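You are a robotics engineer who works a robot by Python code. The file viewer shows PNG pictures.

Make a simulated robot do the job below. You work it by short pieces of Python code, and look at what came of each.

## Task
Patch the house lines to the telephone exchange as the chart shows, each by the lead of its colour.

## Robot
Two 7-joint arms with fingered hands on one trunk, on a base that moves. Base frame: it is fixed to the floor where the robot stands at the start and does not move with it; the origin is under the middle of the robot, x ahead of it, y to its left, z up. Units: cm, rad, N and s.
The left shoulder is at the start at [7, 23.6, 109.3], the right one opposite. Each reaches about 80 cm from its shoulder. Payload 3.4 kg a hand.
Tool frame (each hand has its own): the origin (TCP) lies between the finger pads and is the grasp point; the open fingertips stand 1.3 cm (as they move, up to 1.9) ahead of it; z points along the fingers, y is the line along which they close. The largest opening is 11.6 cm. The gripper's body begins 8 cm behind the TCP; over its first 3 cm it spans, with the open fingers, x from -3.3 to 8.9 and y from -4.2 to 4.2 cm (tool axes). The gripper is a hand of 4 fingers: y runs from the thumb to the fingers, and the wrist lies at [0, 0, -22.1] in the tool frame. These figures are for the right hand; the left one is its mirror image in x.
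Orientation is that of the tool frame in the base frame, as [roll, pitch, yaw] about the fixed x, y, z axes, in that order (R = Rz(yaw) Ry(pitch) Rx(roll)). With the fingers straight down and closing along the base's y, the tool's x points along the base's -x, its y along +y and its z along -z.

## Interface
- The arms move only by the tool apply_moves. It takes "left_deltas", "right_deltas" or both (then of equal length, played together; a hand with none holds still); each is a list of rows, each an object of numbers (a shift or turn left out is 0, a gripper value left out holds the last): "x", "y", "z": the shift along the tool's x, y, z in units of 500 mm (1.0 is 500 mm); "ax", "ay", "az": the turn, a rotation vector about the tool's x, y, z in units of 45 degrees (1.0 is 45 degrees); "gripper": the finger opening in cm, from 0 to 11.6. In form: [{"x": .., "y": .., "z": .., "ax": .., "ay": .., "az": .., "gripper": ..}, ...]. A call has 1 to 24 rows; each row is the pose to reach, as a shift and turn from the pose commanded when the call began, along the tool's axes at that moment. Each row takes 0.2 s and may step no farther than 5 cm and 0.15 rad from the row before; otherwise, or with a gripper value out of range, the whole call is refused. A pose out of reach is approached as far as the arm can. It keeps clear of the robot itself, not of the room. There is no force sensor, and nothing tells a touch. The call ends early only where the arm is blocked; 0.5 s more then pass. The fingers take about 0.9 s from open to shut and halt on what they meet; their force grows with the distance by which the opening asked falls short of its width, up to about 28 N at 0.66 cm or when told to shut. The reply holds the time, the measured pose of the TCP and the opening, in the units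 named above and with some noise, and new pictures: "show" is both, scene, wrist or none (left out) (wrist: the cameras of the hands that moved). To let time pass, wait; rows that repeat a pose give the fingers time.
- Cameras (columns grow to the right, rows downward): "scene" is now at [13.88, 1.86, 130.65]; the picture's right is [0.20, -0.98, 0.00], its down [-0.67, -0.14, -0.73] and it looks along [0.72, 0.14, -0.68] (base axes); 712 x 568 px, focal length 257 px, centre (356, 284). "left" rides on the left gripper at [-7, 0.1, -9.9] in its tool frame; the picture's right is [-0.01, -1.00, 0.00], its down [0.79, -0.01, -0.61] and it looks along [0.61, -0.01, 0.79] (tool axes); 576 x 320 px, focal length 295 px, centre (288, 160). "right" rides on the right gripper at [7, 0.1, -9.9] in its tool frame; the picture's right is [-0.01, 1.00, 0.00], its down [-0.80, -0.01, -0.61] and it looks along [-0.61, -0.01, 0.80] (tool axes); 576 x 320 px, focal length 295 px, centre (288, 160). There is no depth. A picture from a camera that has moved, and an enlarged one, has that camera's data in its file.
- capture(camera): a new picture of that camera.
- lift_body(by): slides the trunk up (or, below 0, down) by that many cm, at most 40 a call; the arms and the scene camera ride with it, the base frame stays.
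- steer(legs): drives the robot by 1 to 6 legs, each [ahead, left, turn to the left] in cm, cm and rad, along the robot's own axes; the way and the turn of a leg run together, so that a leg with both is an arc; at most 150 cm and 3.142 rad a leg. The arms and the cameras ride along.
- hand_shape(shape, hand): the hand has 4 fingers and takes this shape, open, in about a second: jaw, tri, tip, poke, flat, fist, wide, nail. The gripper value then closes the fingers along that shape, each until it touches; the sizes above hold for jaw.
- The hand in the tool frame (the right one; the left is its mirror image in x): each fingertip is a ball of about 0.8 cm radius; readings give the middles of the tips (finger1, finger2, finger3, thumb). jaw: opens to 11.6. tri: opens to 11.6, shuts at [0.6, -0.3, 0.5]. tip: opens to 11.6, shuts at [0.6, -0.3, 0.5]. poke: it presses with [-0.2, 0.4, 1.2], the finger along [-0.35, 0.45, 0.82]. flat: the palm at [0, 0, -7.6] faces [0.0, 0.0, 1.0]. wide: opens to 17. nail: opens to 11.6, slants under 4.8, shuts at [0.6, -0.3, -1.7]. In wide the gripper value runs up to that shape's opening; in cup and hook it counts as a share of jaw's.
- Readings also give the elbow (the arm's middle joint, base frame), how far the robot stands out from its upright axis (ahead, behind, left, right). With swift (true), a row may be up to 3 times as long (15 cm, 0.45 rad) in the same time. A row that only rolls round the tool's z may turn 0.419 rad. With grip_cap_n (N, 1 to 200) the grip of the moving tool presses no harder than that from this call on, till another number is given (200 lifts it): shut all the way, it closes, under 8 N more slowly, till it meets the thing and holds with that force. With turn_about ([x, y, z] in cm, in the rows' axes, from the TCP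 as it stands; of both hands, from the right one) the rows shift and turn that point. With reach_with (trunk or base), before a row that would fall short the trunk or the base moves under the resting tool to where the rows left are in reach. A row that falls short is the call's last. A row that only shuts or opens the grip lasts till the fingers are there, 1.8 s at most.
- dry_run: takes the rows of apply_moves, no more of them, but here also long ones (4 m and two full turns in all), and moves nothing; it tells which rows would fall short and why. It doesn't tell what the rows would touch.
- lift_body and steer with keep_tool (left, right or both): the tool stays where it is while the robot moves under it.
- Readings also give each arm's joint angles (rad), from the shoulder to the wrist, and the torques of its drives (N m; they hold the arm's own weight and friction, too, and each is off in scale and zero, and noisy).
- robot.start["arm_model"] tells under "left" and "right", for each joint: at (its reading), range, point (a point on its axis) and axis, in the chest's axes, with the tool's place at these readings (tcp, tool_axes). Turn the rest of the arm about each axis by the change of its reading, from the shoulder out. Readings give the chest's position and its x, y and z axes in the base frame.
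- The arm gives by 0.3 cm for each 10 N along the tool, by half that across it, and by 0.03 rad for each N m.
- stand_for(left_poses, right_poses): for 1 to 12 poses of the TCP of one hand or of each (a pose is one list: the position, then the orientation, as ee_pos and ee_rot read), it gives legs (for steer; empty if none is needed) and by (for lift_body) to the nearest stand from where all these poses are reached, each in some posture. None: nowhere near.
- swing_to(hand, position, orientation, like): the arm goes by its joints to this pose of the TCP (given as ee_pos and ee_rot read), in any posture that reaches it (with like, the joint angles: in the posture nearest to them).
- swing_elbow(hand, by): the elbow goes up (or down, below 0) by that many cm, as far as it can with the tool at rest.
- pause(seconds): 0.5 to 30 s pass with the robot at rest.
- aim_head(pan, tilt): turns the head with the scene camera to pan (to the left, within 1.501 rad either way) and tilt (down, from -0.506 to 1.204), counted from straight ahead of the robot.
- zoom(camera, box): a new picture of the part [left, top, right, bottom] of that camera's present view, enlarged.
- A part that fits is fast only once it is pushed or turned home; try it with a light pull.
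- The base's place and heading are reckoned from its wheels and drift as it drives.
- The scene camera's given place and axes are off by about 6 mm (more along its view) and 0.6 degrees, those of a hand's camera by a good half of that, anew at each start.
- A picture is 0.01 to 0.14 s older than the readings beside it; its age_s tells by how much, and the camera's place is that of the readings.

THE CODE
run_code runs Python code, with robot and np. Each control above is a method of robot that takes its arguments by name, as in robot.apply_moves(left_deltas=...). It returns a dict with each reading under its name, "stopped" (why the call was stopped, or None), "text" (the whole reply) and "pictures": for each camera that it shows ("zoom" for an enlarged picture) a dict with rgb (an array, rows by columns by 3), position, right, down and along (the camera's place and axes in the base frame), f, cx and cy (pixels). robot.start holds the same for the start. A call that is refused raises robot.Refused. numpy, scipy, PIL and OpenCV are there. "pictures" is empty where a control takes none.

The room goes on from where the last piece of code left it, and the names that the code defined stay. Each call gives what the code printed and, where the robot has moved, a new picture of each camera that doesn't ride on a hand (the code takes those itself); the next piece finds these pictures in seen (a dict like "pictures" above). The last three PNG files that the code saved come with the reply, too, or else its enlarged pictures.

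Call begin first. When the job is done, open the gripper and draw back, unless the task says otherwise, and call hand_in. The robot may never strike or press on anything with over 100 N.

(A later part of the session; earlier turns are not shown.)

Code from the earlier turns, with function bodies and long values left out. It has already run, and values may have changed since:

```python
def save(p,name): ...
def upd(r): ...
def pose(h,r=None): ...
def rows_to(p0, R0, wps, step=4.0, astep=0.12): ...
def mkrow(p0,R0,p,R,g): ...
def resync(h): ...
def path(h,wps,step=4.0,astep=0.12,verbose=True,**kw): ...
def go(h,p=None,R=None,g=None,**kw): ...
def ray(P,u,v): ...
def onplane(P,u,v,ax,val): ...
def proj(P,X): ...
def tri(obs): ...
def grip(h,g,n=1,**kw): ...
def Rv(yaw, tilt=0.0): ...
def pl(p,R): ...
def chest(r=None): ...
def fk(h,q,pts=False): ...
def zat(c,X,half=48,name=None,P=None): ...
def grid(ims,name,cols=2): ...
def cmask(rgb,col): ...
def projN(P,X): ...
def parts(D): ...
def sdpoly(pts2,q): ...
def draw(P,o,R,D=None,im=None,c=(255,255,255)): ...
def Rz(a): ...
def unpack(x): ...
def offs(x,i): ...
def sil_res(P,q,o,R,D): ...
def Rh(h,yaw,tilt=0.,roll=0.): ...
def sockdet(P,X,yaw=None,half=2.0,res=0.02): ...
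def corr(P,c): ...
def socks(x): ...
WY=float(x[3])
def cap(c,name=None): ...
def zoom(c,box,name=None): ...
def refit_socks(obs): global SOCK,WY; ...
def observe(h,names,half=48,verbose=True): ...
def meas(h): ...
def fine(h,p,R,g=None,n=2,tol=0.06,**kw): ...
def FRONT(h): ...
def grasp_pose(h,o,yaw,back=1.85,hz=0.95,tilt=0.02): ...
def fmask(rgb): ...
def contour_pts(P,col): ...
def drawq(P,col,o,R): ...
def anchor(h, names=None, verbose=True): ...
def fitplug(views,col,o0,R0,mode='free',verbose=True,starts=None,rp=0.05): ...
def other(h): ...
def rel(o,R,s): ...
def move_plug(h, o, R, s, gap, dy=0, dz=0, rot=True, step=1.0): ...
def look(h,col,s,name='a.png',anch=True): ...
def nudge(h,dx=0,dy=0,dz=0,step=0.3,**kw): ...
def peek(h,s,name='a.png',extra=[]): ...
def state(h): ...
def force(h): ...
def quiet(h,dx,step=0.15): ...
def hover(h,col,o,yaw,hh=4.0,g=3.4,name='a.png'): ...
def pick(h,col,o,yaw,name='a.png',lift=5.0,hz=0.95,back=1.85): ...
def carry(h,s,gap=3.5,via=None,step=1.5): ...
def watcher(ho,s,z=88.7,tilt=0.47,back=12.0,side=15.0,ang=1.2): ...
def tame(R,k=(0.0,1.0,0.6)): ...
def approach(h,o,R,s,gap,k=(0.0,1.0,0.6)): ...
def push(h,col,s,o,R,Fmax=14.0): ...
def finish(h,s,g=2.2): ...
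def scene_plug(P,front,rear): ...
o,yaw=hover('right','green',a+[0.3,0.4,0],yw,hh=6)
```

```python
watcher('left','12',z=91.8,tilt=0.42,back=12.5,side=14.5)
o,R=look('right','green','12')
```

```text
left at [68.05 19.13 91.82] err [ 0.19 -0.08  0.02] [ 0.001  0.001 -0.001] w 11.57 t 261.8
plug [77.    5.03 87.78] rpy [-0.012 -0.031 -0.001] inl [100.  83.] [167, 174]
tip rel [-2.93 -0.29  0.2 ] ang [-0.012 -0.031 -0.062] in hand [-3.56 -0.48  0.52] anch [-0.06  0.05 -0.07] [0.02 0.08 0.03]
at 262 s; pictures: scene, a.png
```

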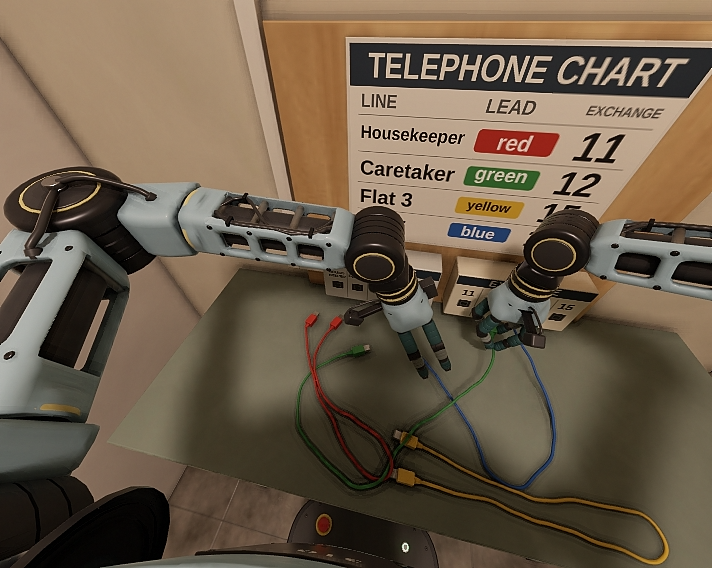

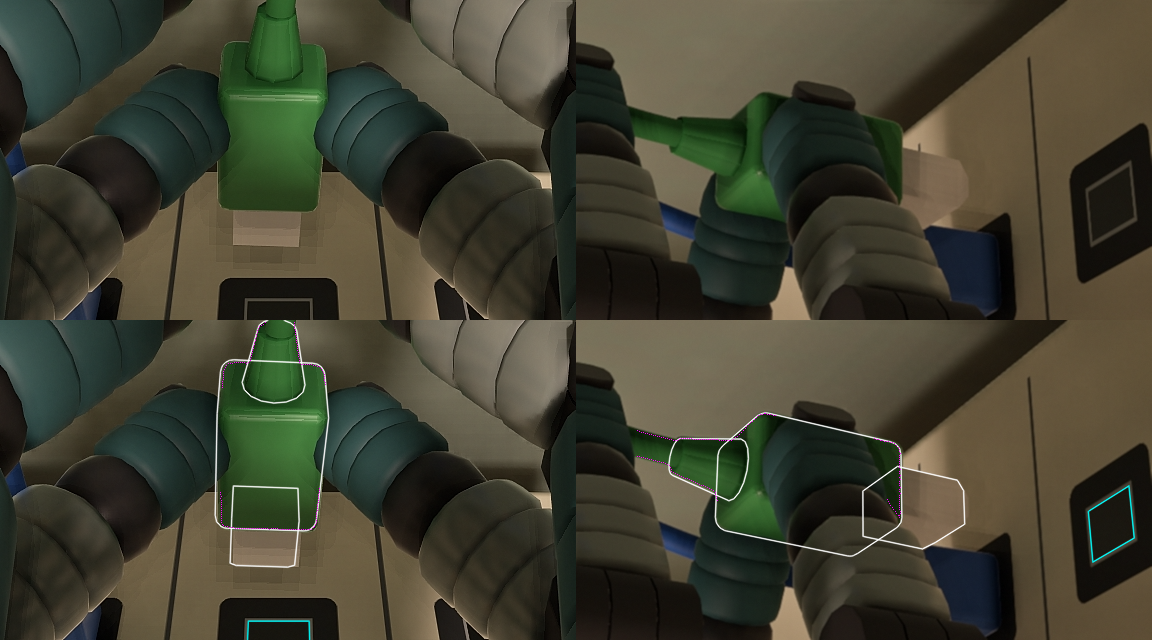

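```python
approach('right',o,R,'12',0.45,k=(0,0.8,0.8))
o,R=look('right','green','12')
```

```text
plug [79.46  5.46 87.68] rpy [-0.023  0.009  0.037] inl [82. 61.] [169, 143]
tip rel [-0.45  0.04  0.05] ang [-0.023  0.009 -0.023] in hand [-3.48 -0.29  0.51] anch [-0.01  0.07 -0.01] [ 0.01  0.05 -0.01]
at 265 s; pictures: scene, a.png
```

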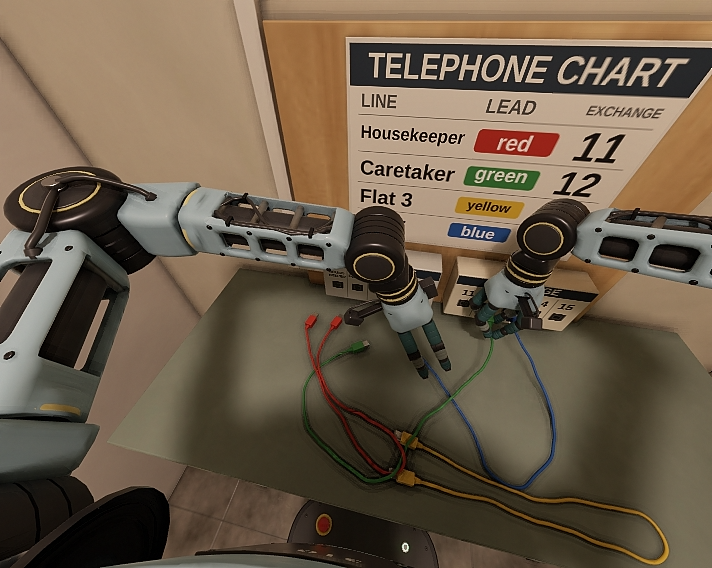

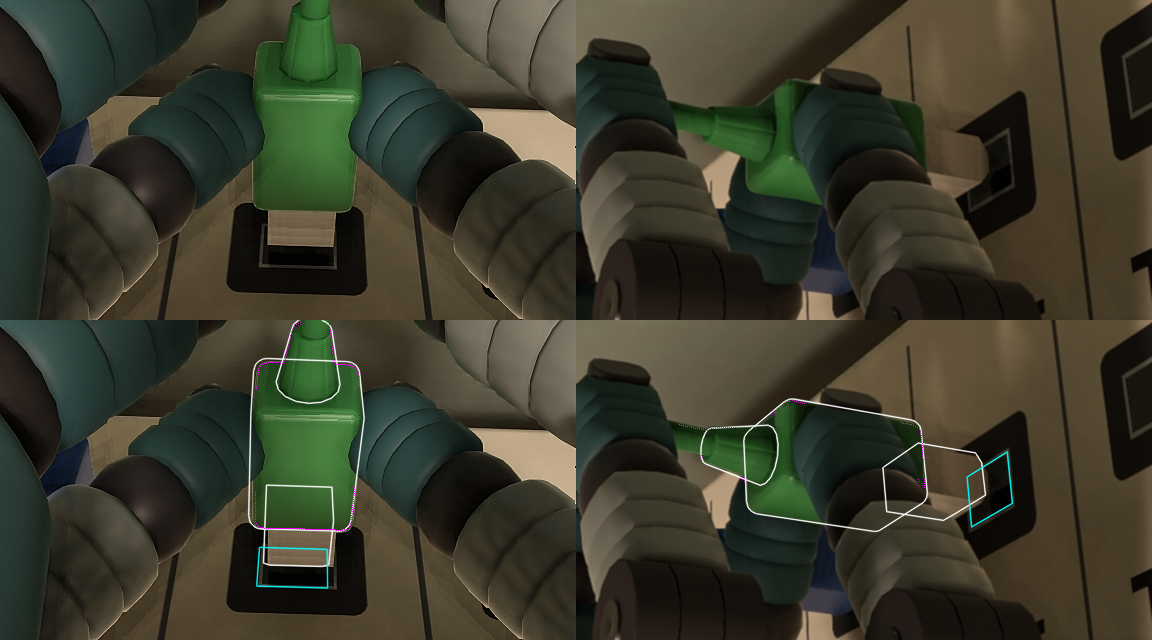

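```python
o,R=push('right','green','12',o,R)
```

```text
0.2 [ 0.5  0.2 -0.5] | 0.55 [ 3.1  0.1 -0.7] | 0.9 [ 4.4  0.3 -0.1] | 1.25 [ 8.4 -0.6 -0. ] | 1.4 [10.  -0.  -0.3] | 1.55 [8.  0.1 0.6] | 1.7 [ 8.4 -0.   0. ] | 1.85 [10.8  0.4 -1.2] | 2.0 [13.5  0.9 -1.4] | 2.15 [16.8  1.3 -0.3] | 
no sockets right
plug [81.35  5.61 87.7 ] rpy [-0.009 -0.011  0.062] inl [140.  41.] [173, 99]
tip rel [1.45 0.1  0.1 ] ang [-0.009 -0.011  0.001] in hand [-3.55 -0.26  0.56] anch [0. 0. 0.] [ 0.04 -0.   -0.01]
at 274 s; pictures: scene, a.png
```

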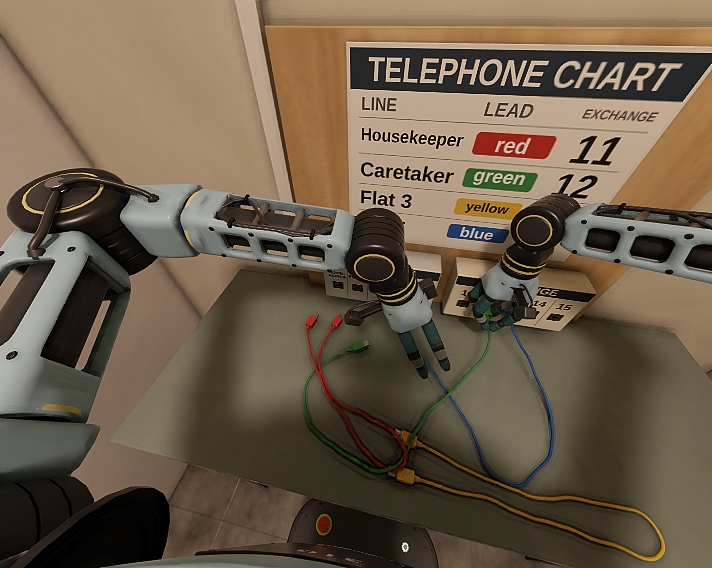

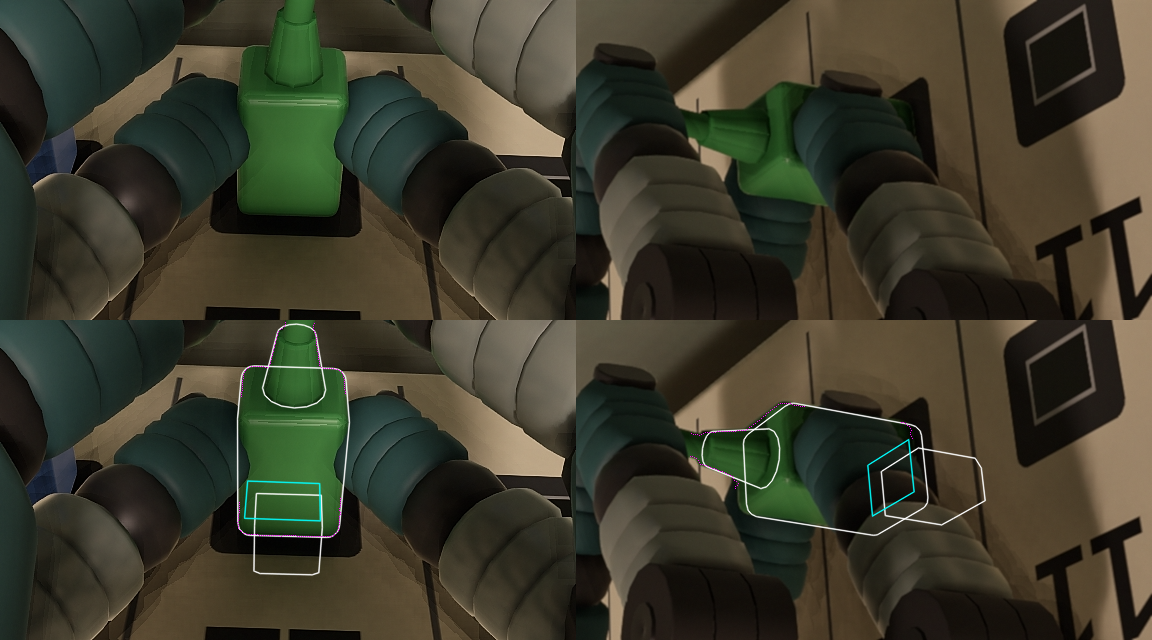

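```python
finish('right','12')
go('right',[64,-14,98],Rh('right',0.3),g=11.6)
go('left',[62,50,98],Rh('left',-0.3))
Ps=cap('scene'); Zs=zoom('scene',[280,300,480,500],'b.png')
```

```text
[11.2  0.5 -1.3] [ 8.2 -0.4 -1.4] [ 4.7  0.7 -1.1] [ 1.4  1.2 -1.3] [-1.7  1.1 -1. ] | reseat [12.   1.2 -0. ] [ 2.3  1.8 -1.1]
2.36 [[1.81, 1.94, 0.37], [-1.86, 1.94, 0.49], [-1.94, -2.02, 0.5], [1.84, -1.92, 0.5]]
right at [73.12  5.37 93.59] err [ 0.22  0.36 -0.01] [-0.005 -0.005 -0.003] w 2.3 t 283.1
right at [ 64.19 -13.74  98.11] err [0.19 0.26 0.11] [ 0.004 -0.003  0.001] w 11.51 t 284.8
left at [62.25 50.06 97.83] err [ 0.25  0.06 -0.17] [-0.005 -0.003 -0.003] w 11.57 t 287.0
at 287 s; pictures: scene, a.png, b.png
```

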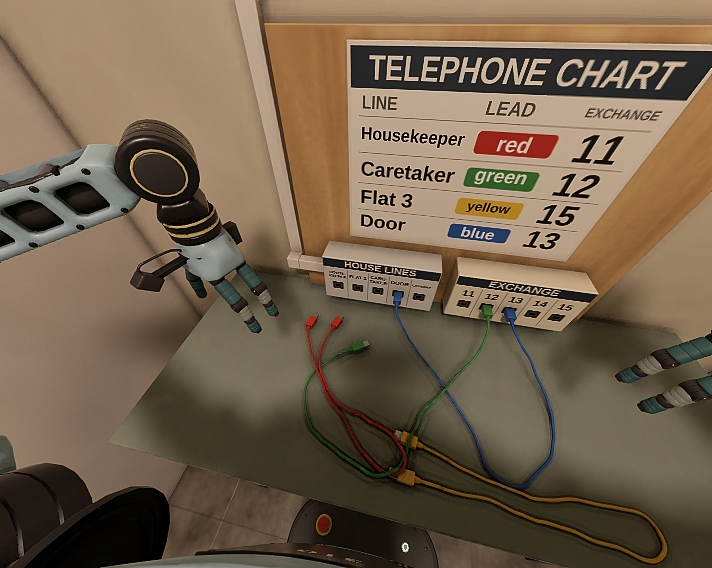

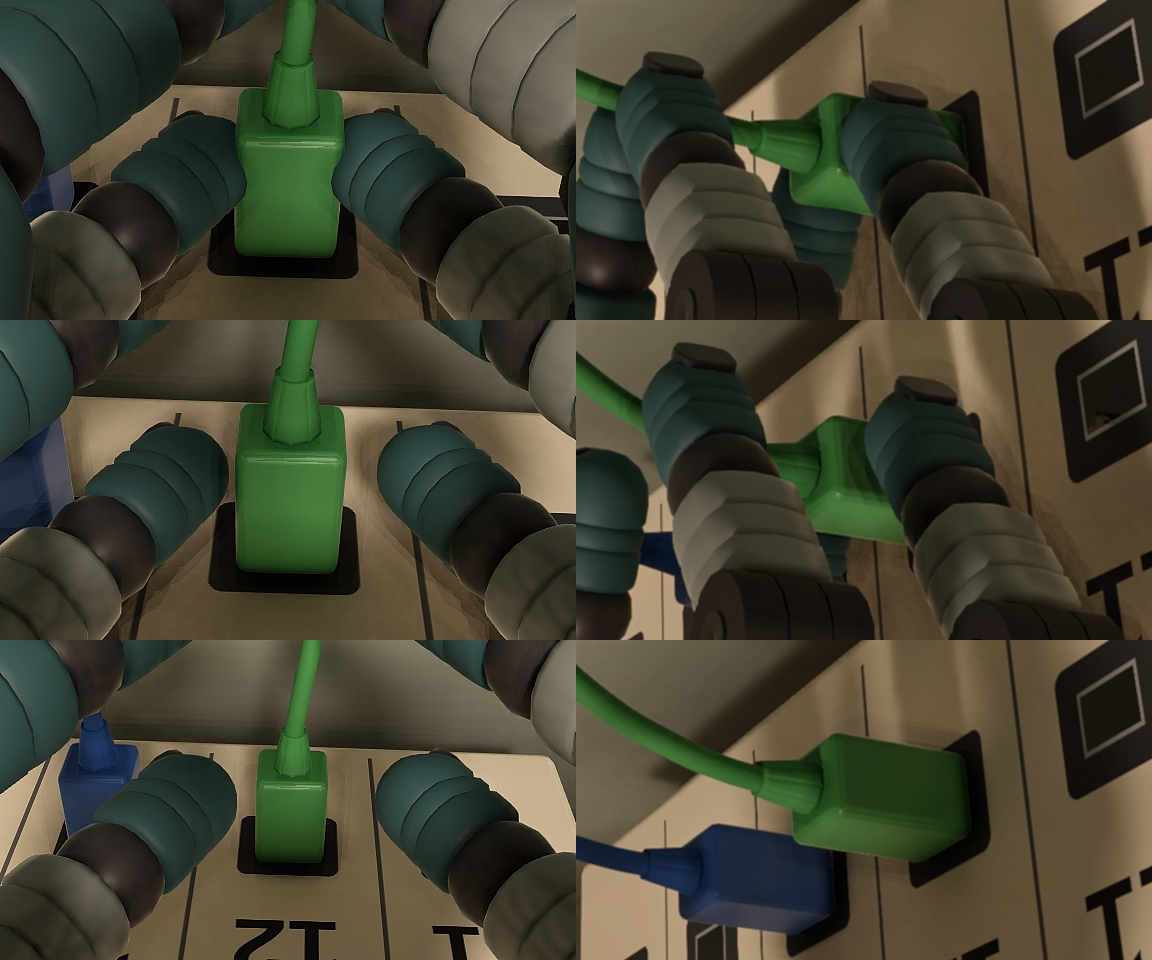

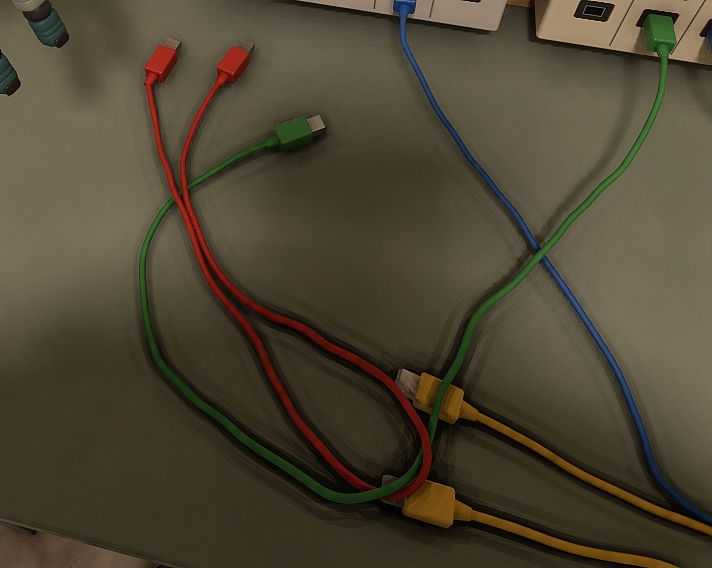

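```python
a,yw=scene_plug(Zs,(241,52),(224,77)); print(a,yw,scene_plug(Zs,(168,50),(154,77)))
go('left',[60,62,99],Rh('left',-0.3))
go('right',[64,20,96],Rh('right',0.0),g=3.4)
o,yaw=hover('right','red',a+[0.1,0.4,0],yw,hh=6.5)
```

```text
[74.64947039 36.16499941 80.85      ] -0.20368433308034148 (array([73.24248353, 42.13807812, 80.85      ]), -0.030805383548202402)
left at [60.24 62.02 99.08] err [0.24 0.02 0.08] [-0.004 -0.001 -0.003] w 11.57 t 288.4
right at [64.14 20.35 96.  ] err [0.14 0.35 0.  ] [-0.006  0.004 -0.003] w 3.34 t 290.8
right at [71.09 37.72 87.9 ] err [ 0.02  0.39 -0.06] [-0.002  0.002  0.   ] w 3.34 t 293.2
plug [74.85 36.62 80.85] rpy [ 0.    0.   -0.25] inl [202.] [307]
[1.899, -0.335, -2.012, 0.993, 2.128, -1.311, -0.115]
at 294 s; pictures: scene, a.png
```

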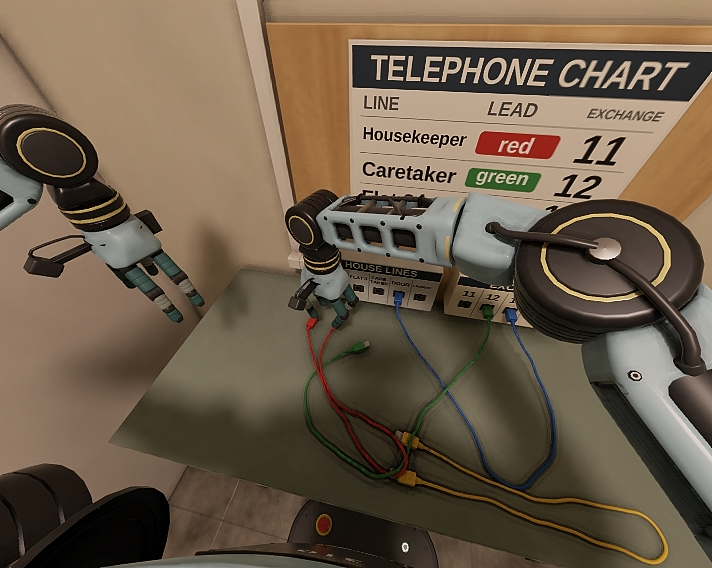

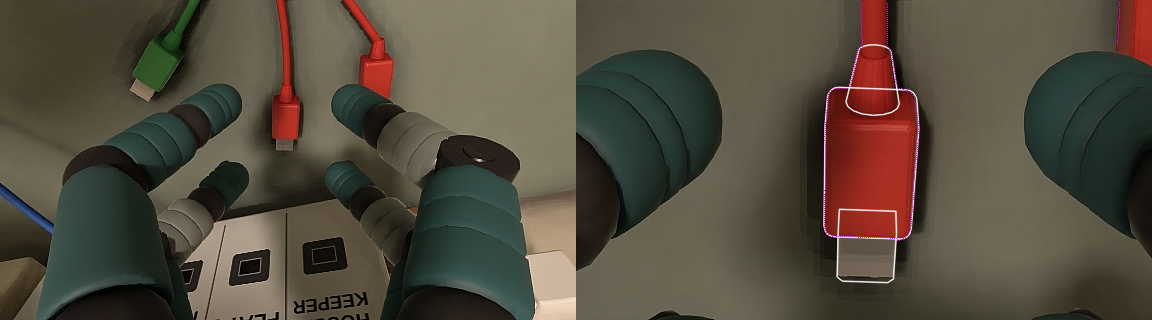

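```python
pick('right','red',o,yaw,lift=7)
```

```text
bias [0.1 0.2 0.1]
down [ 0.07 -0.09 -0.02]
0.19 [[1.95, 0.72, 0.43], [-1.83, 1.34, 0.37], [-1.92, -1.4, 0.37], [1.86, -0.76, 0.47]]
right at [71.1  37.28 88.42] err [-0.01 -0.07  0.06] [-0.002  0.004  0.001] w 0.17 t 303.1
at 303 s; pictures: scene, a.png
```

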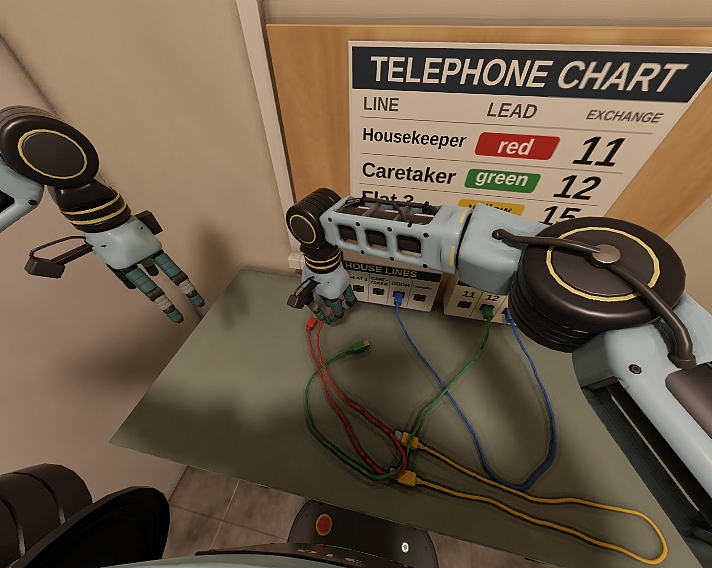

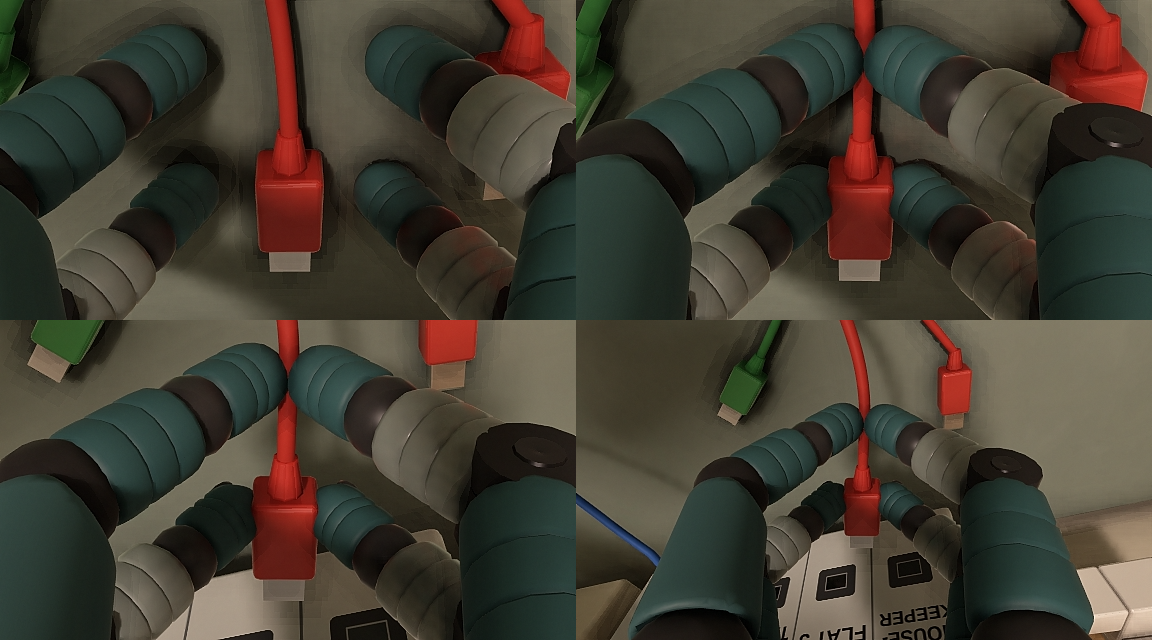

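```python
path('right',[([71,34,91.7],Rh('right',-0.1,0.02),None),([71.5,22,91.7],Rh('right',0.0,0.02),None)],step=1.0)
cap('scene','b.png')
carry('right','11',gap=3.0,step=1.0,via=[(np.array([72.5,14,91.0]),Rh('right',0.05,0.02),None)])
zoom('right',[188,70,388,250],'a.png');
```

```text
right at [71.6  22.22 91.64] err [ 0.1   0.22 -0.06] [-0.005 -0.001  0.002] w 0.17 t 307.2
right at [73.12  9.66 88.2 ] err [ 0.23  0.06 -0.02] [-0.001  0.002 -0.001] w 0.17 t 310.7
[1.957, 0.672, -1.986, 1.862, 1.796, -1.321, -0.463]
at 311 s; pictures: scene, b.png, a.png
```

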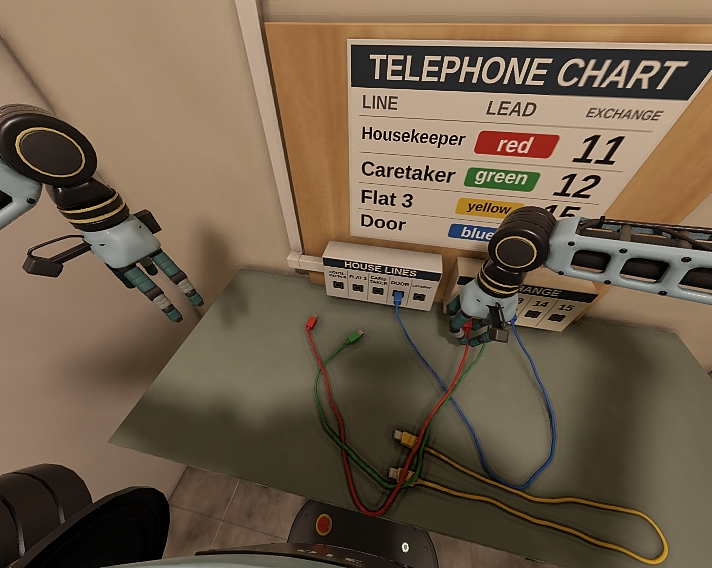

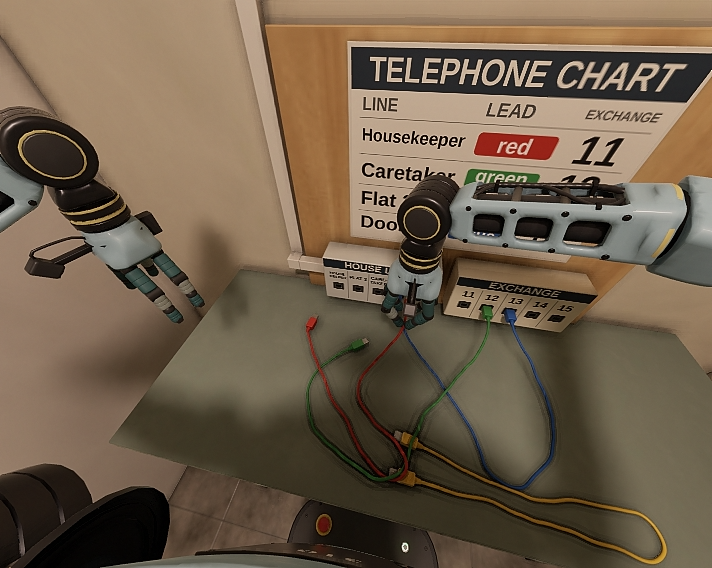

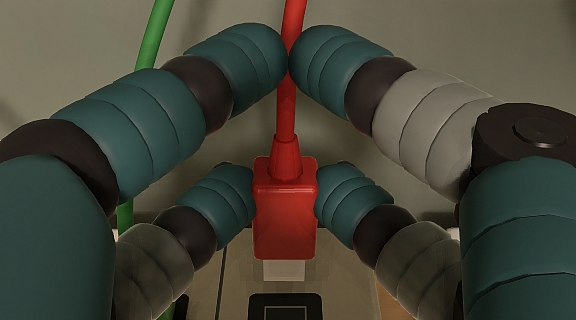

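```python
watcher('left','11',z=91.5,tilt=0.42,back=12.5,side=14.5)
o,R=look('right','red','11','b.png')
approach('right',o,R,'11',0.5,k=(0,0.8,0.8))
o,R=look('right','red','11')
```

```text
left at [68.07 23.83 91.71] err [0.49 0.02 0.21] [-0.004 -0.003 -0.002] w 11.57 t 317.1
plug [76.95  9.7  87.89] rpy [-0.01  -0.027  0.037] inl [120.  91.] [174, 194]
tip rel [-2.7  -0.17  0.32] ang [-0.01  -0.027 -0.023] in hand [-3.76 -0.09  0.57] anch [-0.06  0.05 -0.11] [0.02 0.08 0.03]
plug [79.14 10.09 87.63] rpy [0.001 0.001 0.065] inl [128.  82.] [184, 164]
tip rel [-0.48  0.12  0.02] ang [0.001 0.001 0.004] in hand [-3.76 -0.16  0.45] anch [-0.05 -0.   -0.04] [0.01 0.08 0.02]
at 324 s; pictures: scene, b.png, a.png
```

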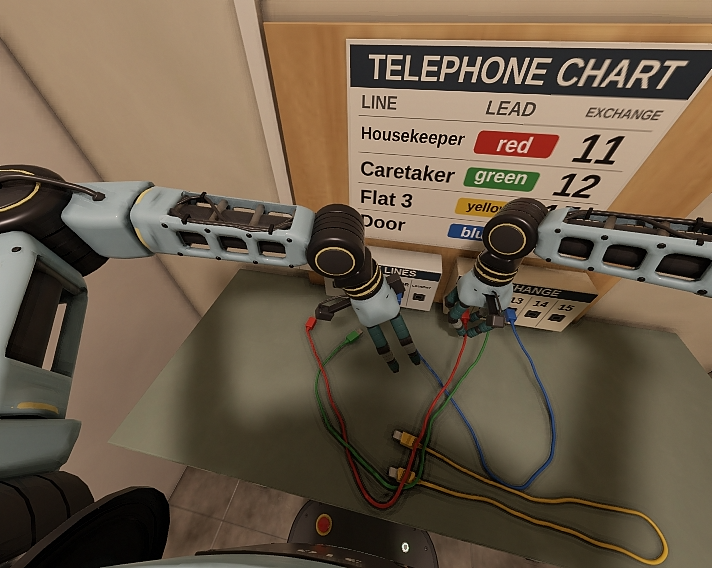

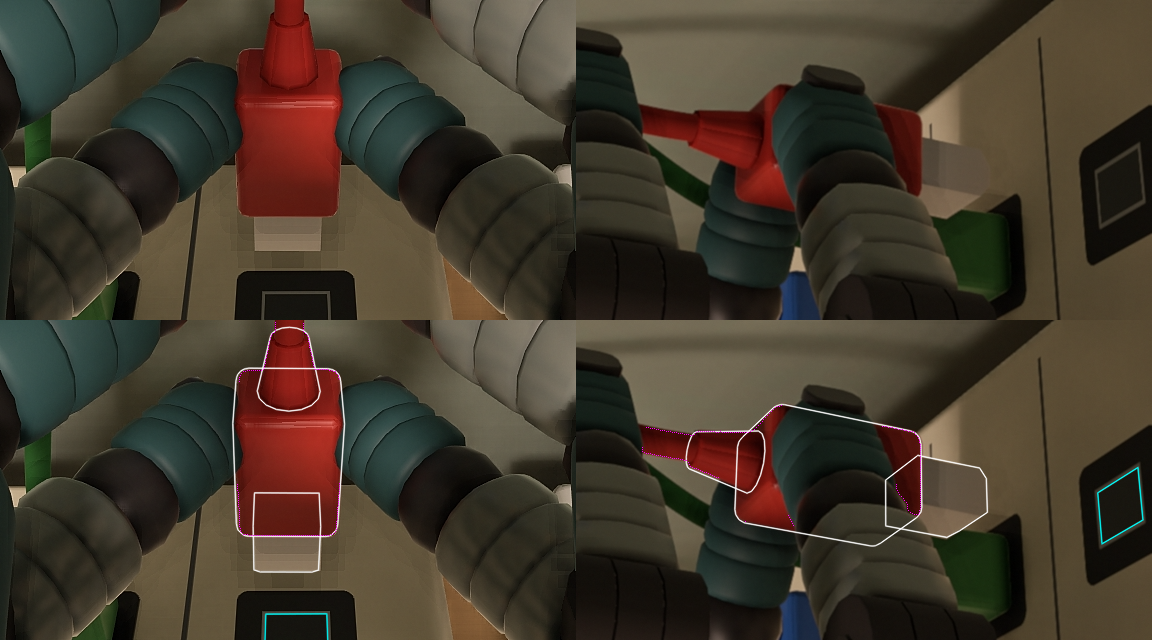

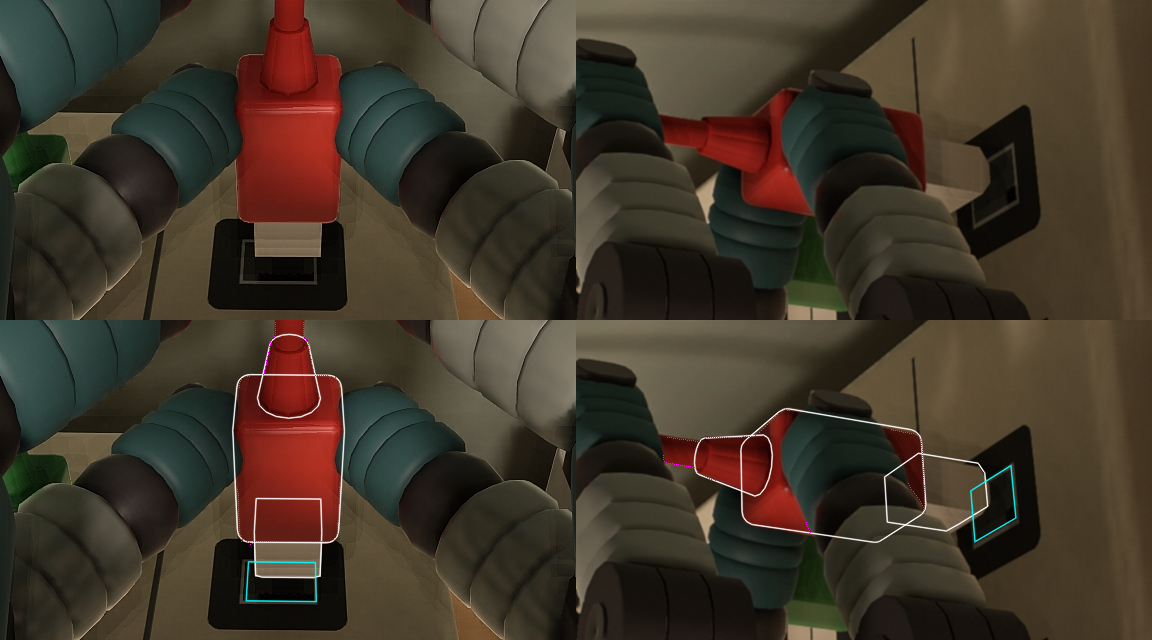

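```python
o,R=push('right','red','11',o+Rz(WY)@[0,0.06,0],R)
```

```text
0.2 [-0.1  0.1 -0.1] | 0.55 [ 2.7  0.3 -0.5] | 0.9 [ 2.9 -0.4  0.9] | 1.25 [ 8.2 -0.3  0.1] | 1.4 [10.2  0.   0.1] | 1.55 [8.5 0.7 0.1] | 1.7 [ 8.7 -0.  -1. ] | 1.85 [10.5 -0.7 -0.6] | 2.0 [13.5 -0.4 -1.4] | 2.15 [17.2  0.2 -1.7] | 
no sockets right
plug [80.87 10.23 87.49] rpy [0.006 0.054 0.073] inl [114.  27.] [171, 132]
tip rel [ 1.25  0.16 -0.19] ang [0.006 0.054 0.013] in hand [-3.71 -0.04  0.56] anch [0. 0. 0.] [ 0.05  0.05 -0.03]
at 336 s; pictures: scene, a.png
```

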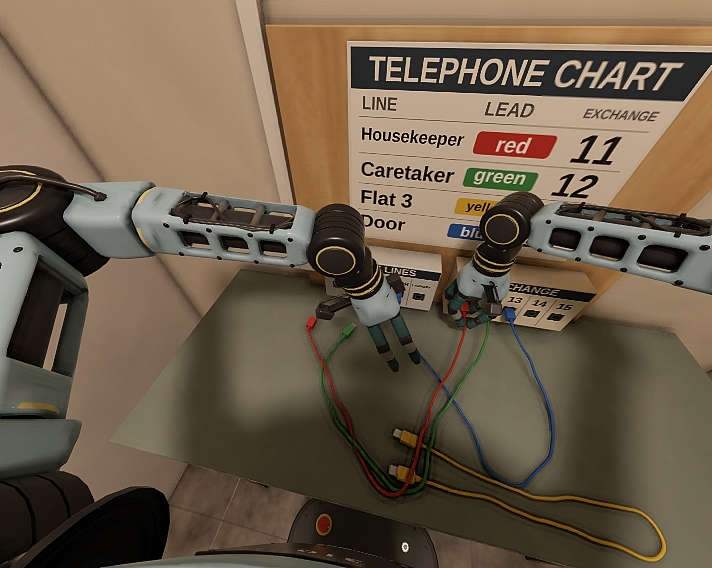

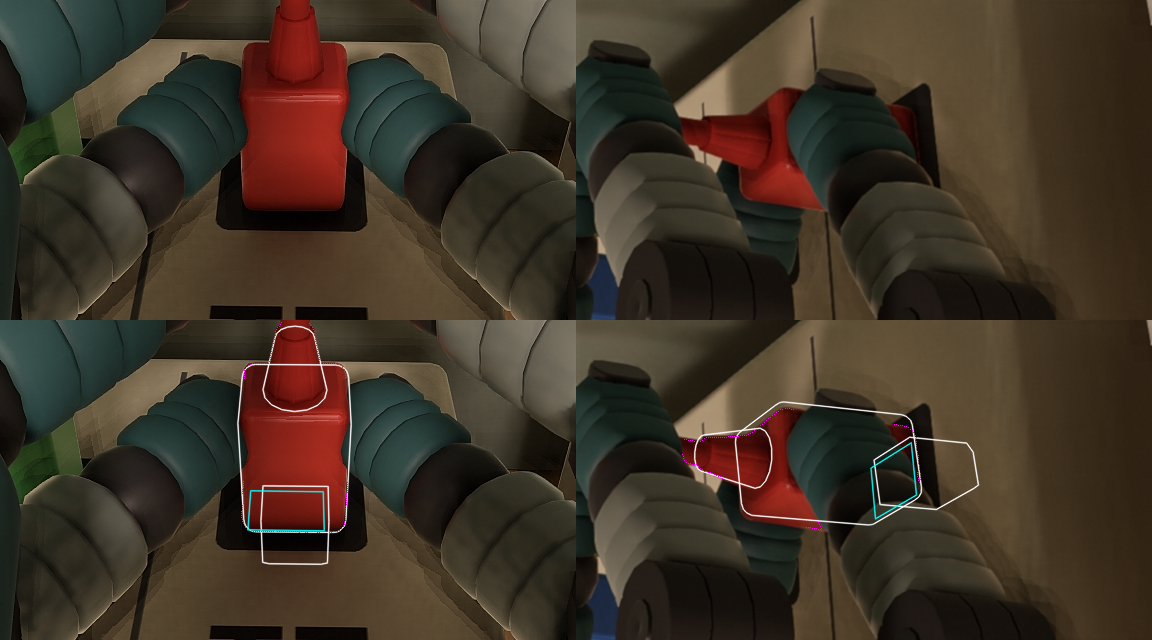

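```python
finish('right','11')
go('right',[64,-14,98],Rh('right',0.3),g=11.6)
go('left',[62,56,98],Rh('left',-0.3))
Ps=cap('scene'); Zs=zoom('scene',[270,300,490,520],'b.png')
```

```text
[11.9 -0.5 -1.6] [ 8.  -0.1  0.4] [ 4.8  0.2 -1. ] [ 1.8 -0.5  0.9] [-1.2 -0.8 -0.4] [-6.2 -2.  -0.1] | reseat [12.8 -0.8 -0.4] [-0.7 -0.5 -0.5]
2.28 [[1.83, 2.0, 0.42], [-1.89, 1.97, 0.51], [-1.96, -1.93, 0.5], [1.9, -1.82, 0.5]]
right at [72.59  9.55 93.59] err [0.3  0.05 0.09] [-0.004 -0.002 -0.002] w 2.26 t 345.6
right at [ 64.13 -13.91  98.15] err [0.13 0.09 0.15] [ 0.002 -0.001  0.002] w 11.57 t 347.6
left at [62.19 55.98 97.99] err [ 0.19 -0.02 -0.01] [-0.004 -0.003 -0.001] w 11.57 t 350.1
at 350 s; pictures: scene, a.png, b.png
```

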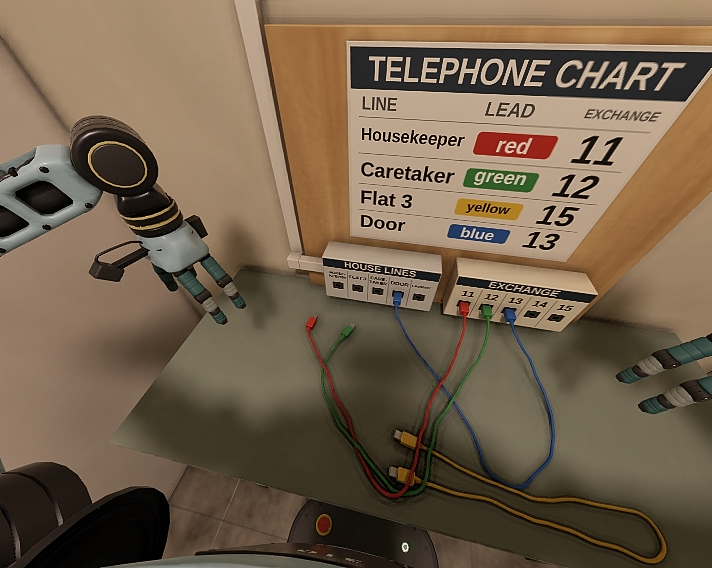

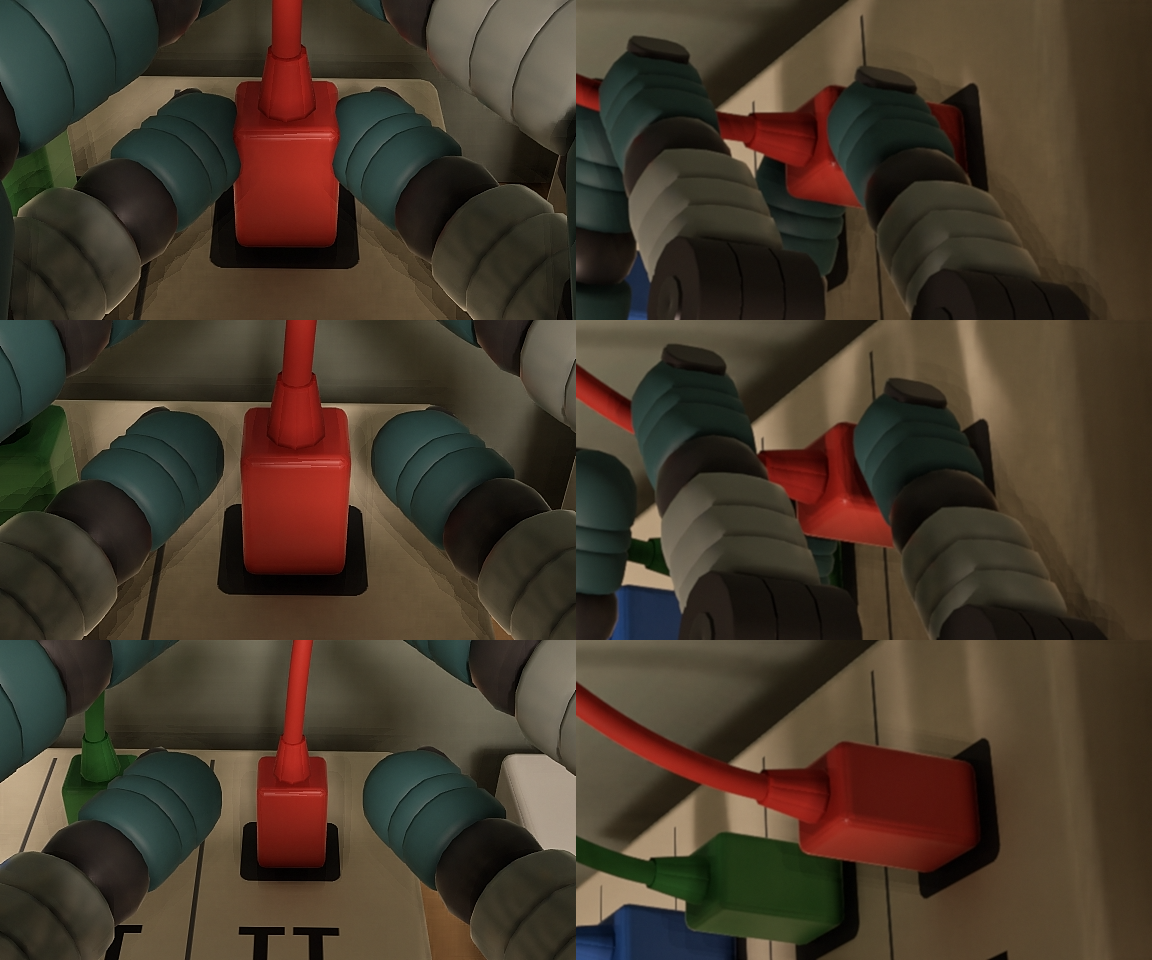

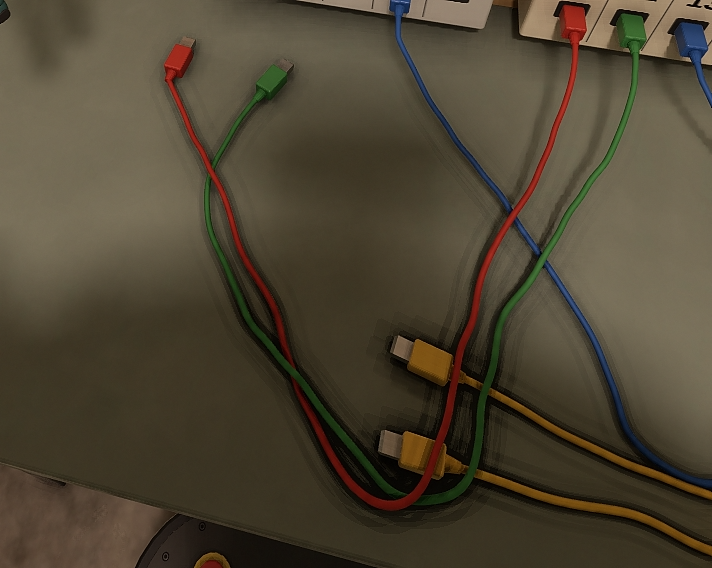

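```python
a,yw=scene_plug(Zs,(281,68),(264,91)); print(a,yw)
o,yaw=hover('left','green',a+[0.1,0.4,0],yw,hh=6)
```

```text
[73.22678055 32.94696448 80.85      ] -0.27633178039154
left at [69.77 34.4  87.44] err [ 0.06  0.03 -0.02] [ 0.001 -0.     0.003] w 3.35 t 352.9
plug [73.12 33.35 80.85] rpy [ 0.     0.    -0.379] inl [145.] [276]
[1.862, 0.661, -1.894, 1.911, 1.726, -1.349, -0.712]
at 353 s; pictures: scene, a.png
```

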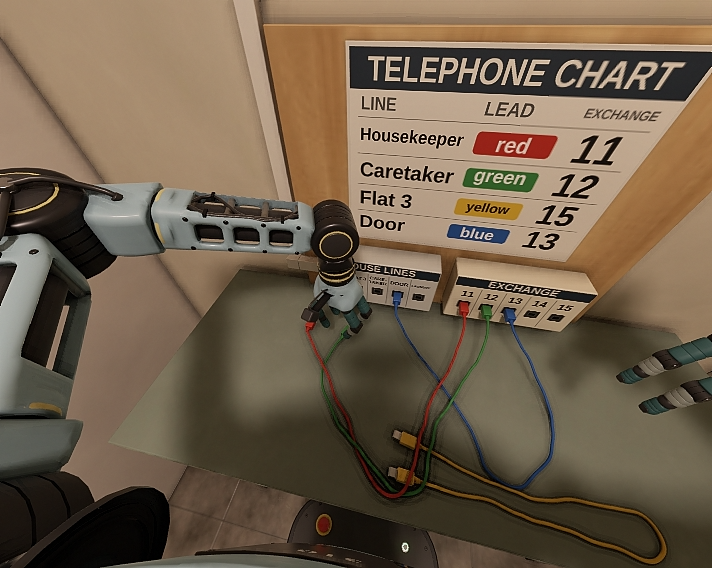

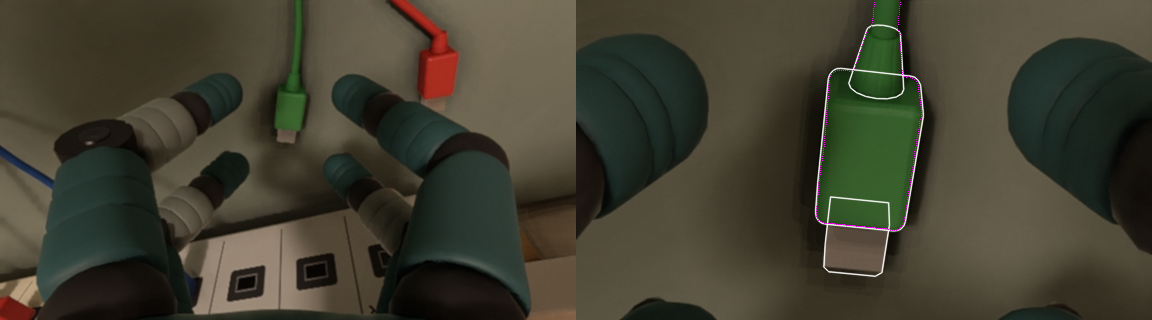

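```python
pick('left','green',o,yaw,lift=5,name='b.png')
carry('left','ct',gap=3.0,step=0.8)
zoom('left',[188,70,388,250],'a.png');
```

```text
bias [ 0.15  0.1  -0.09]
down [-0.03 -0.17  0.01]
0.0 [[-1.9, 0.75, 0.52], [1.87, 1.24, 0.41], [1.89, -1.28, 0.44], [-1.89, -0.63, 0.45]]
left at [69.66 34.72 86.39] err [ 0.18  0.08 -0.16] [-0.002 -0.003 -0.003] w 0.0 t 362.0
left at [71.95 28.57 88.18] err [ 0.17  0.21 -0.02] [-0.002 -0.    -0.003] w 0.0 t 364.3
[1.857, 0.436, -1.864, 1.728, 1.787, -1.358, -0.346]
at 364 s; pictures: scene, b.png, a.png
```

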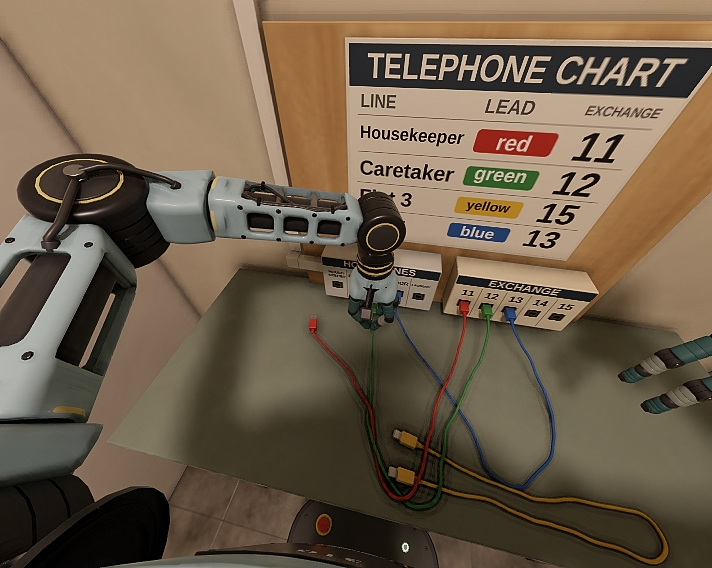

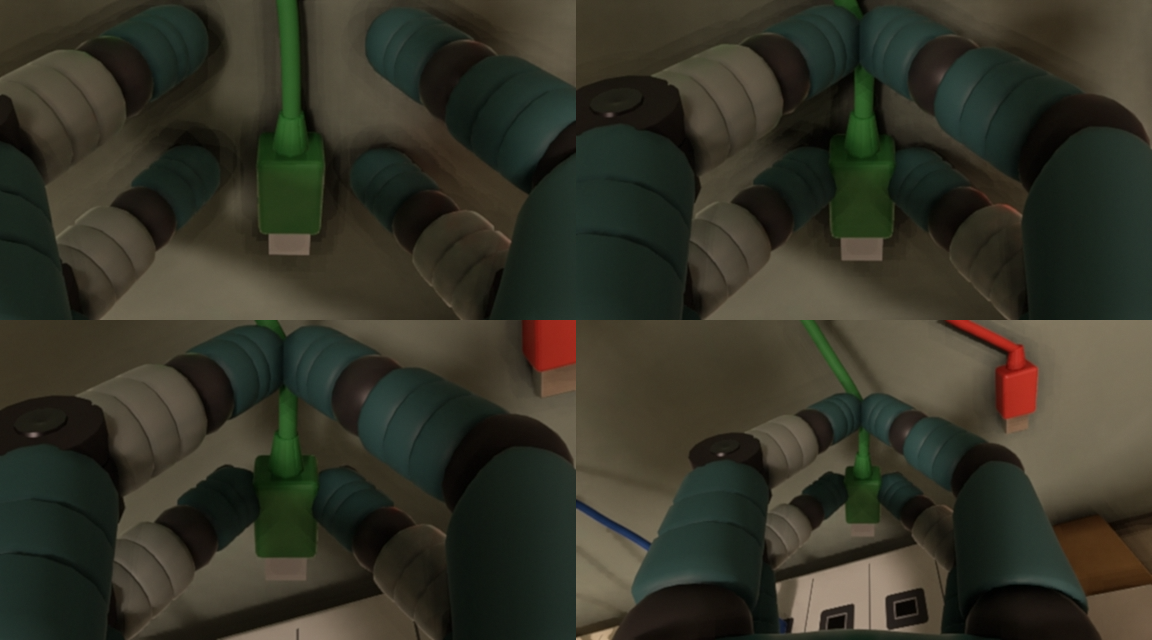

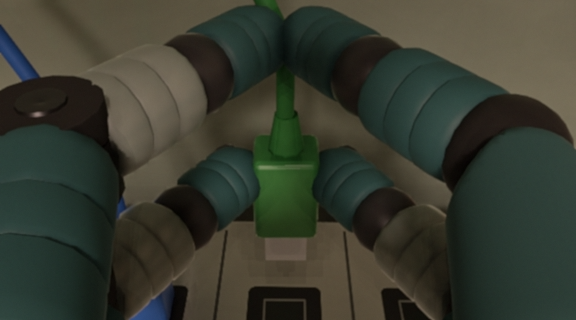

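```python
watcher('right','ct',z=91.5,tilt=0.42,back=12.5,side=14.5)
o,R=look('left','green','ct','b.png')
approach('left',o,R,'ct',0.5,k=(0,0.8,0.7))
o,R=look('left','green','ct')
```

```text
right at [68.42 13.55 91.67] err [ 0.2  -0.07  0.17] [-0.005 -0.001  0.002] w 11.57 t 367.5
plug [75.66 28.65 87.49] rpy [-0.059 -0.008  0.072] inl [99. 67.] [228, 182]
tip rel [-2.86  0.07 -0.09] ang [-0.059 -0.008  0.011] in hand [3.68 0.17 0.74] anch [-0.03  0.06 -0.02] [-0.   -0.01 -0.01]
no sockets left
no sockets right
plug [77.99 28.6  87.55] rpy [-0.036  0.019  0.047] inl [114.  49.] [245, 151]
tip rel [-0.55 -0.15 -0.06] ang [-0.036  0.019 -0.014] in hand [ 3.78 -0.02  0.75] anch [0. 0. 0.] [0. 0. 0.]
at 370 s; pictures: scene, b.png, a.png
```

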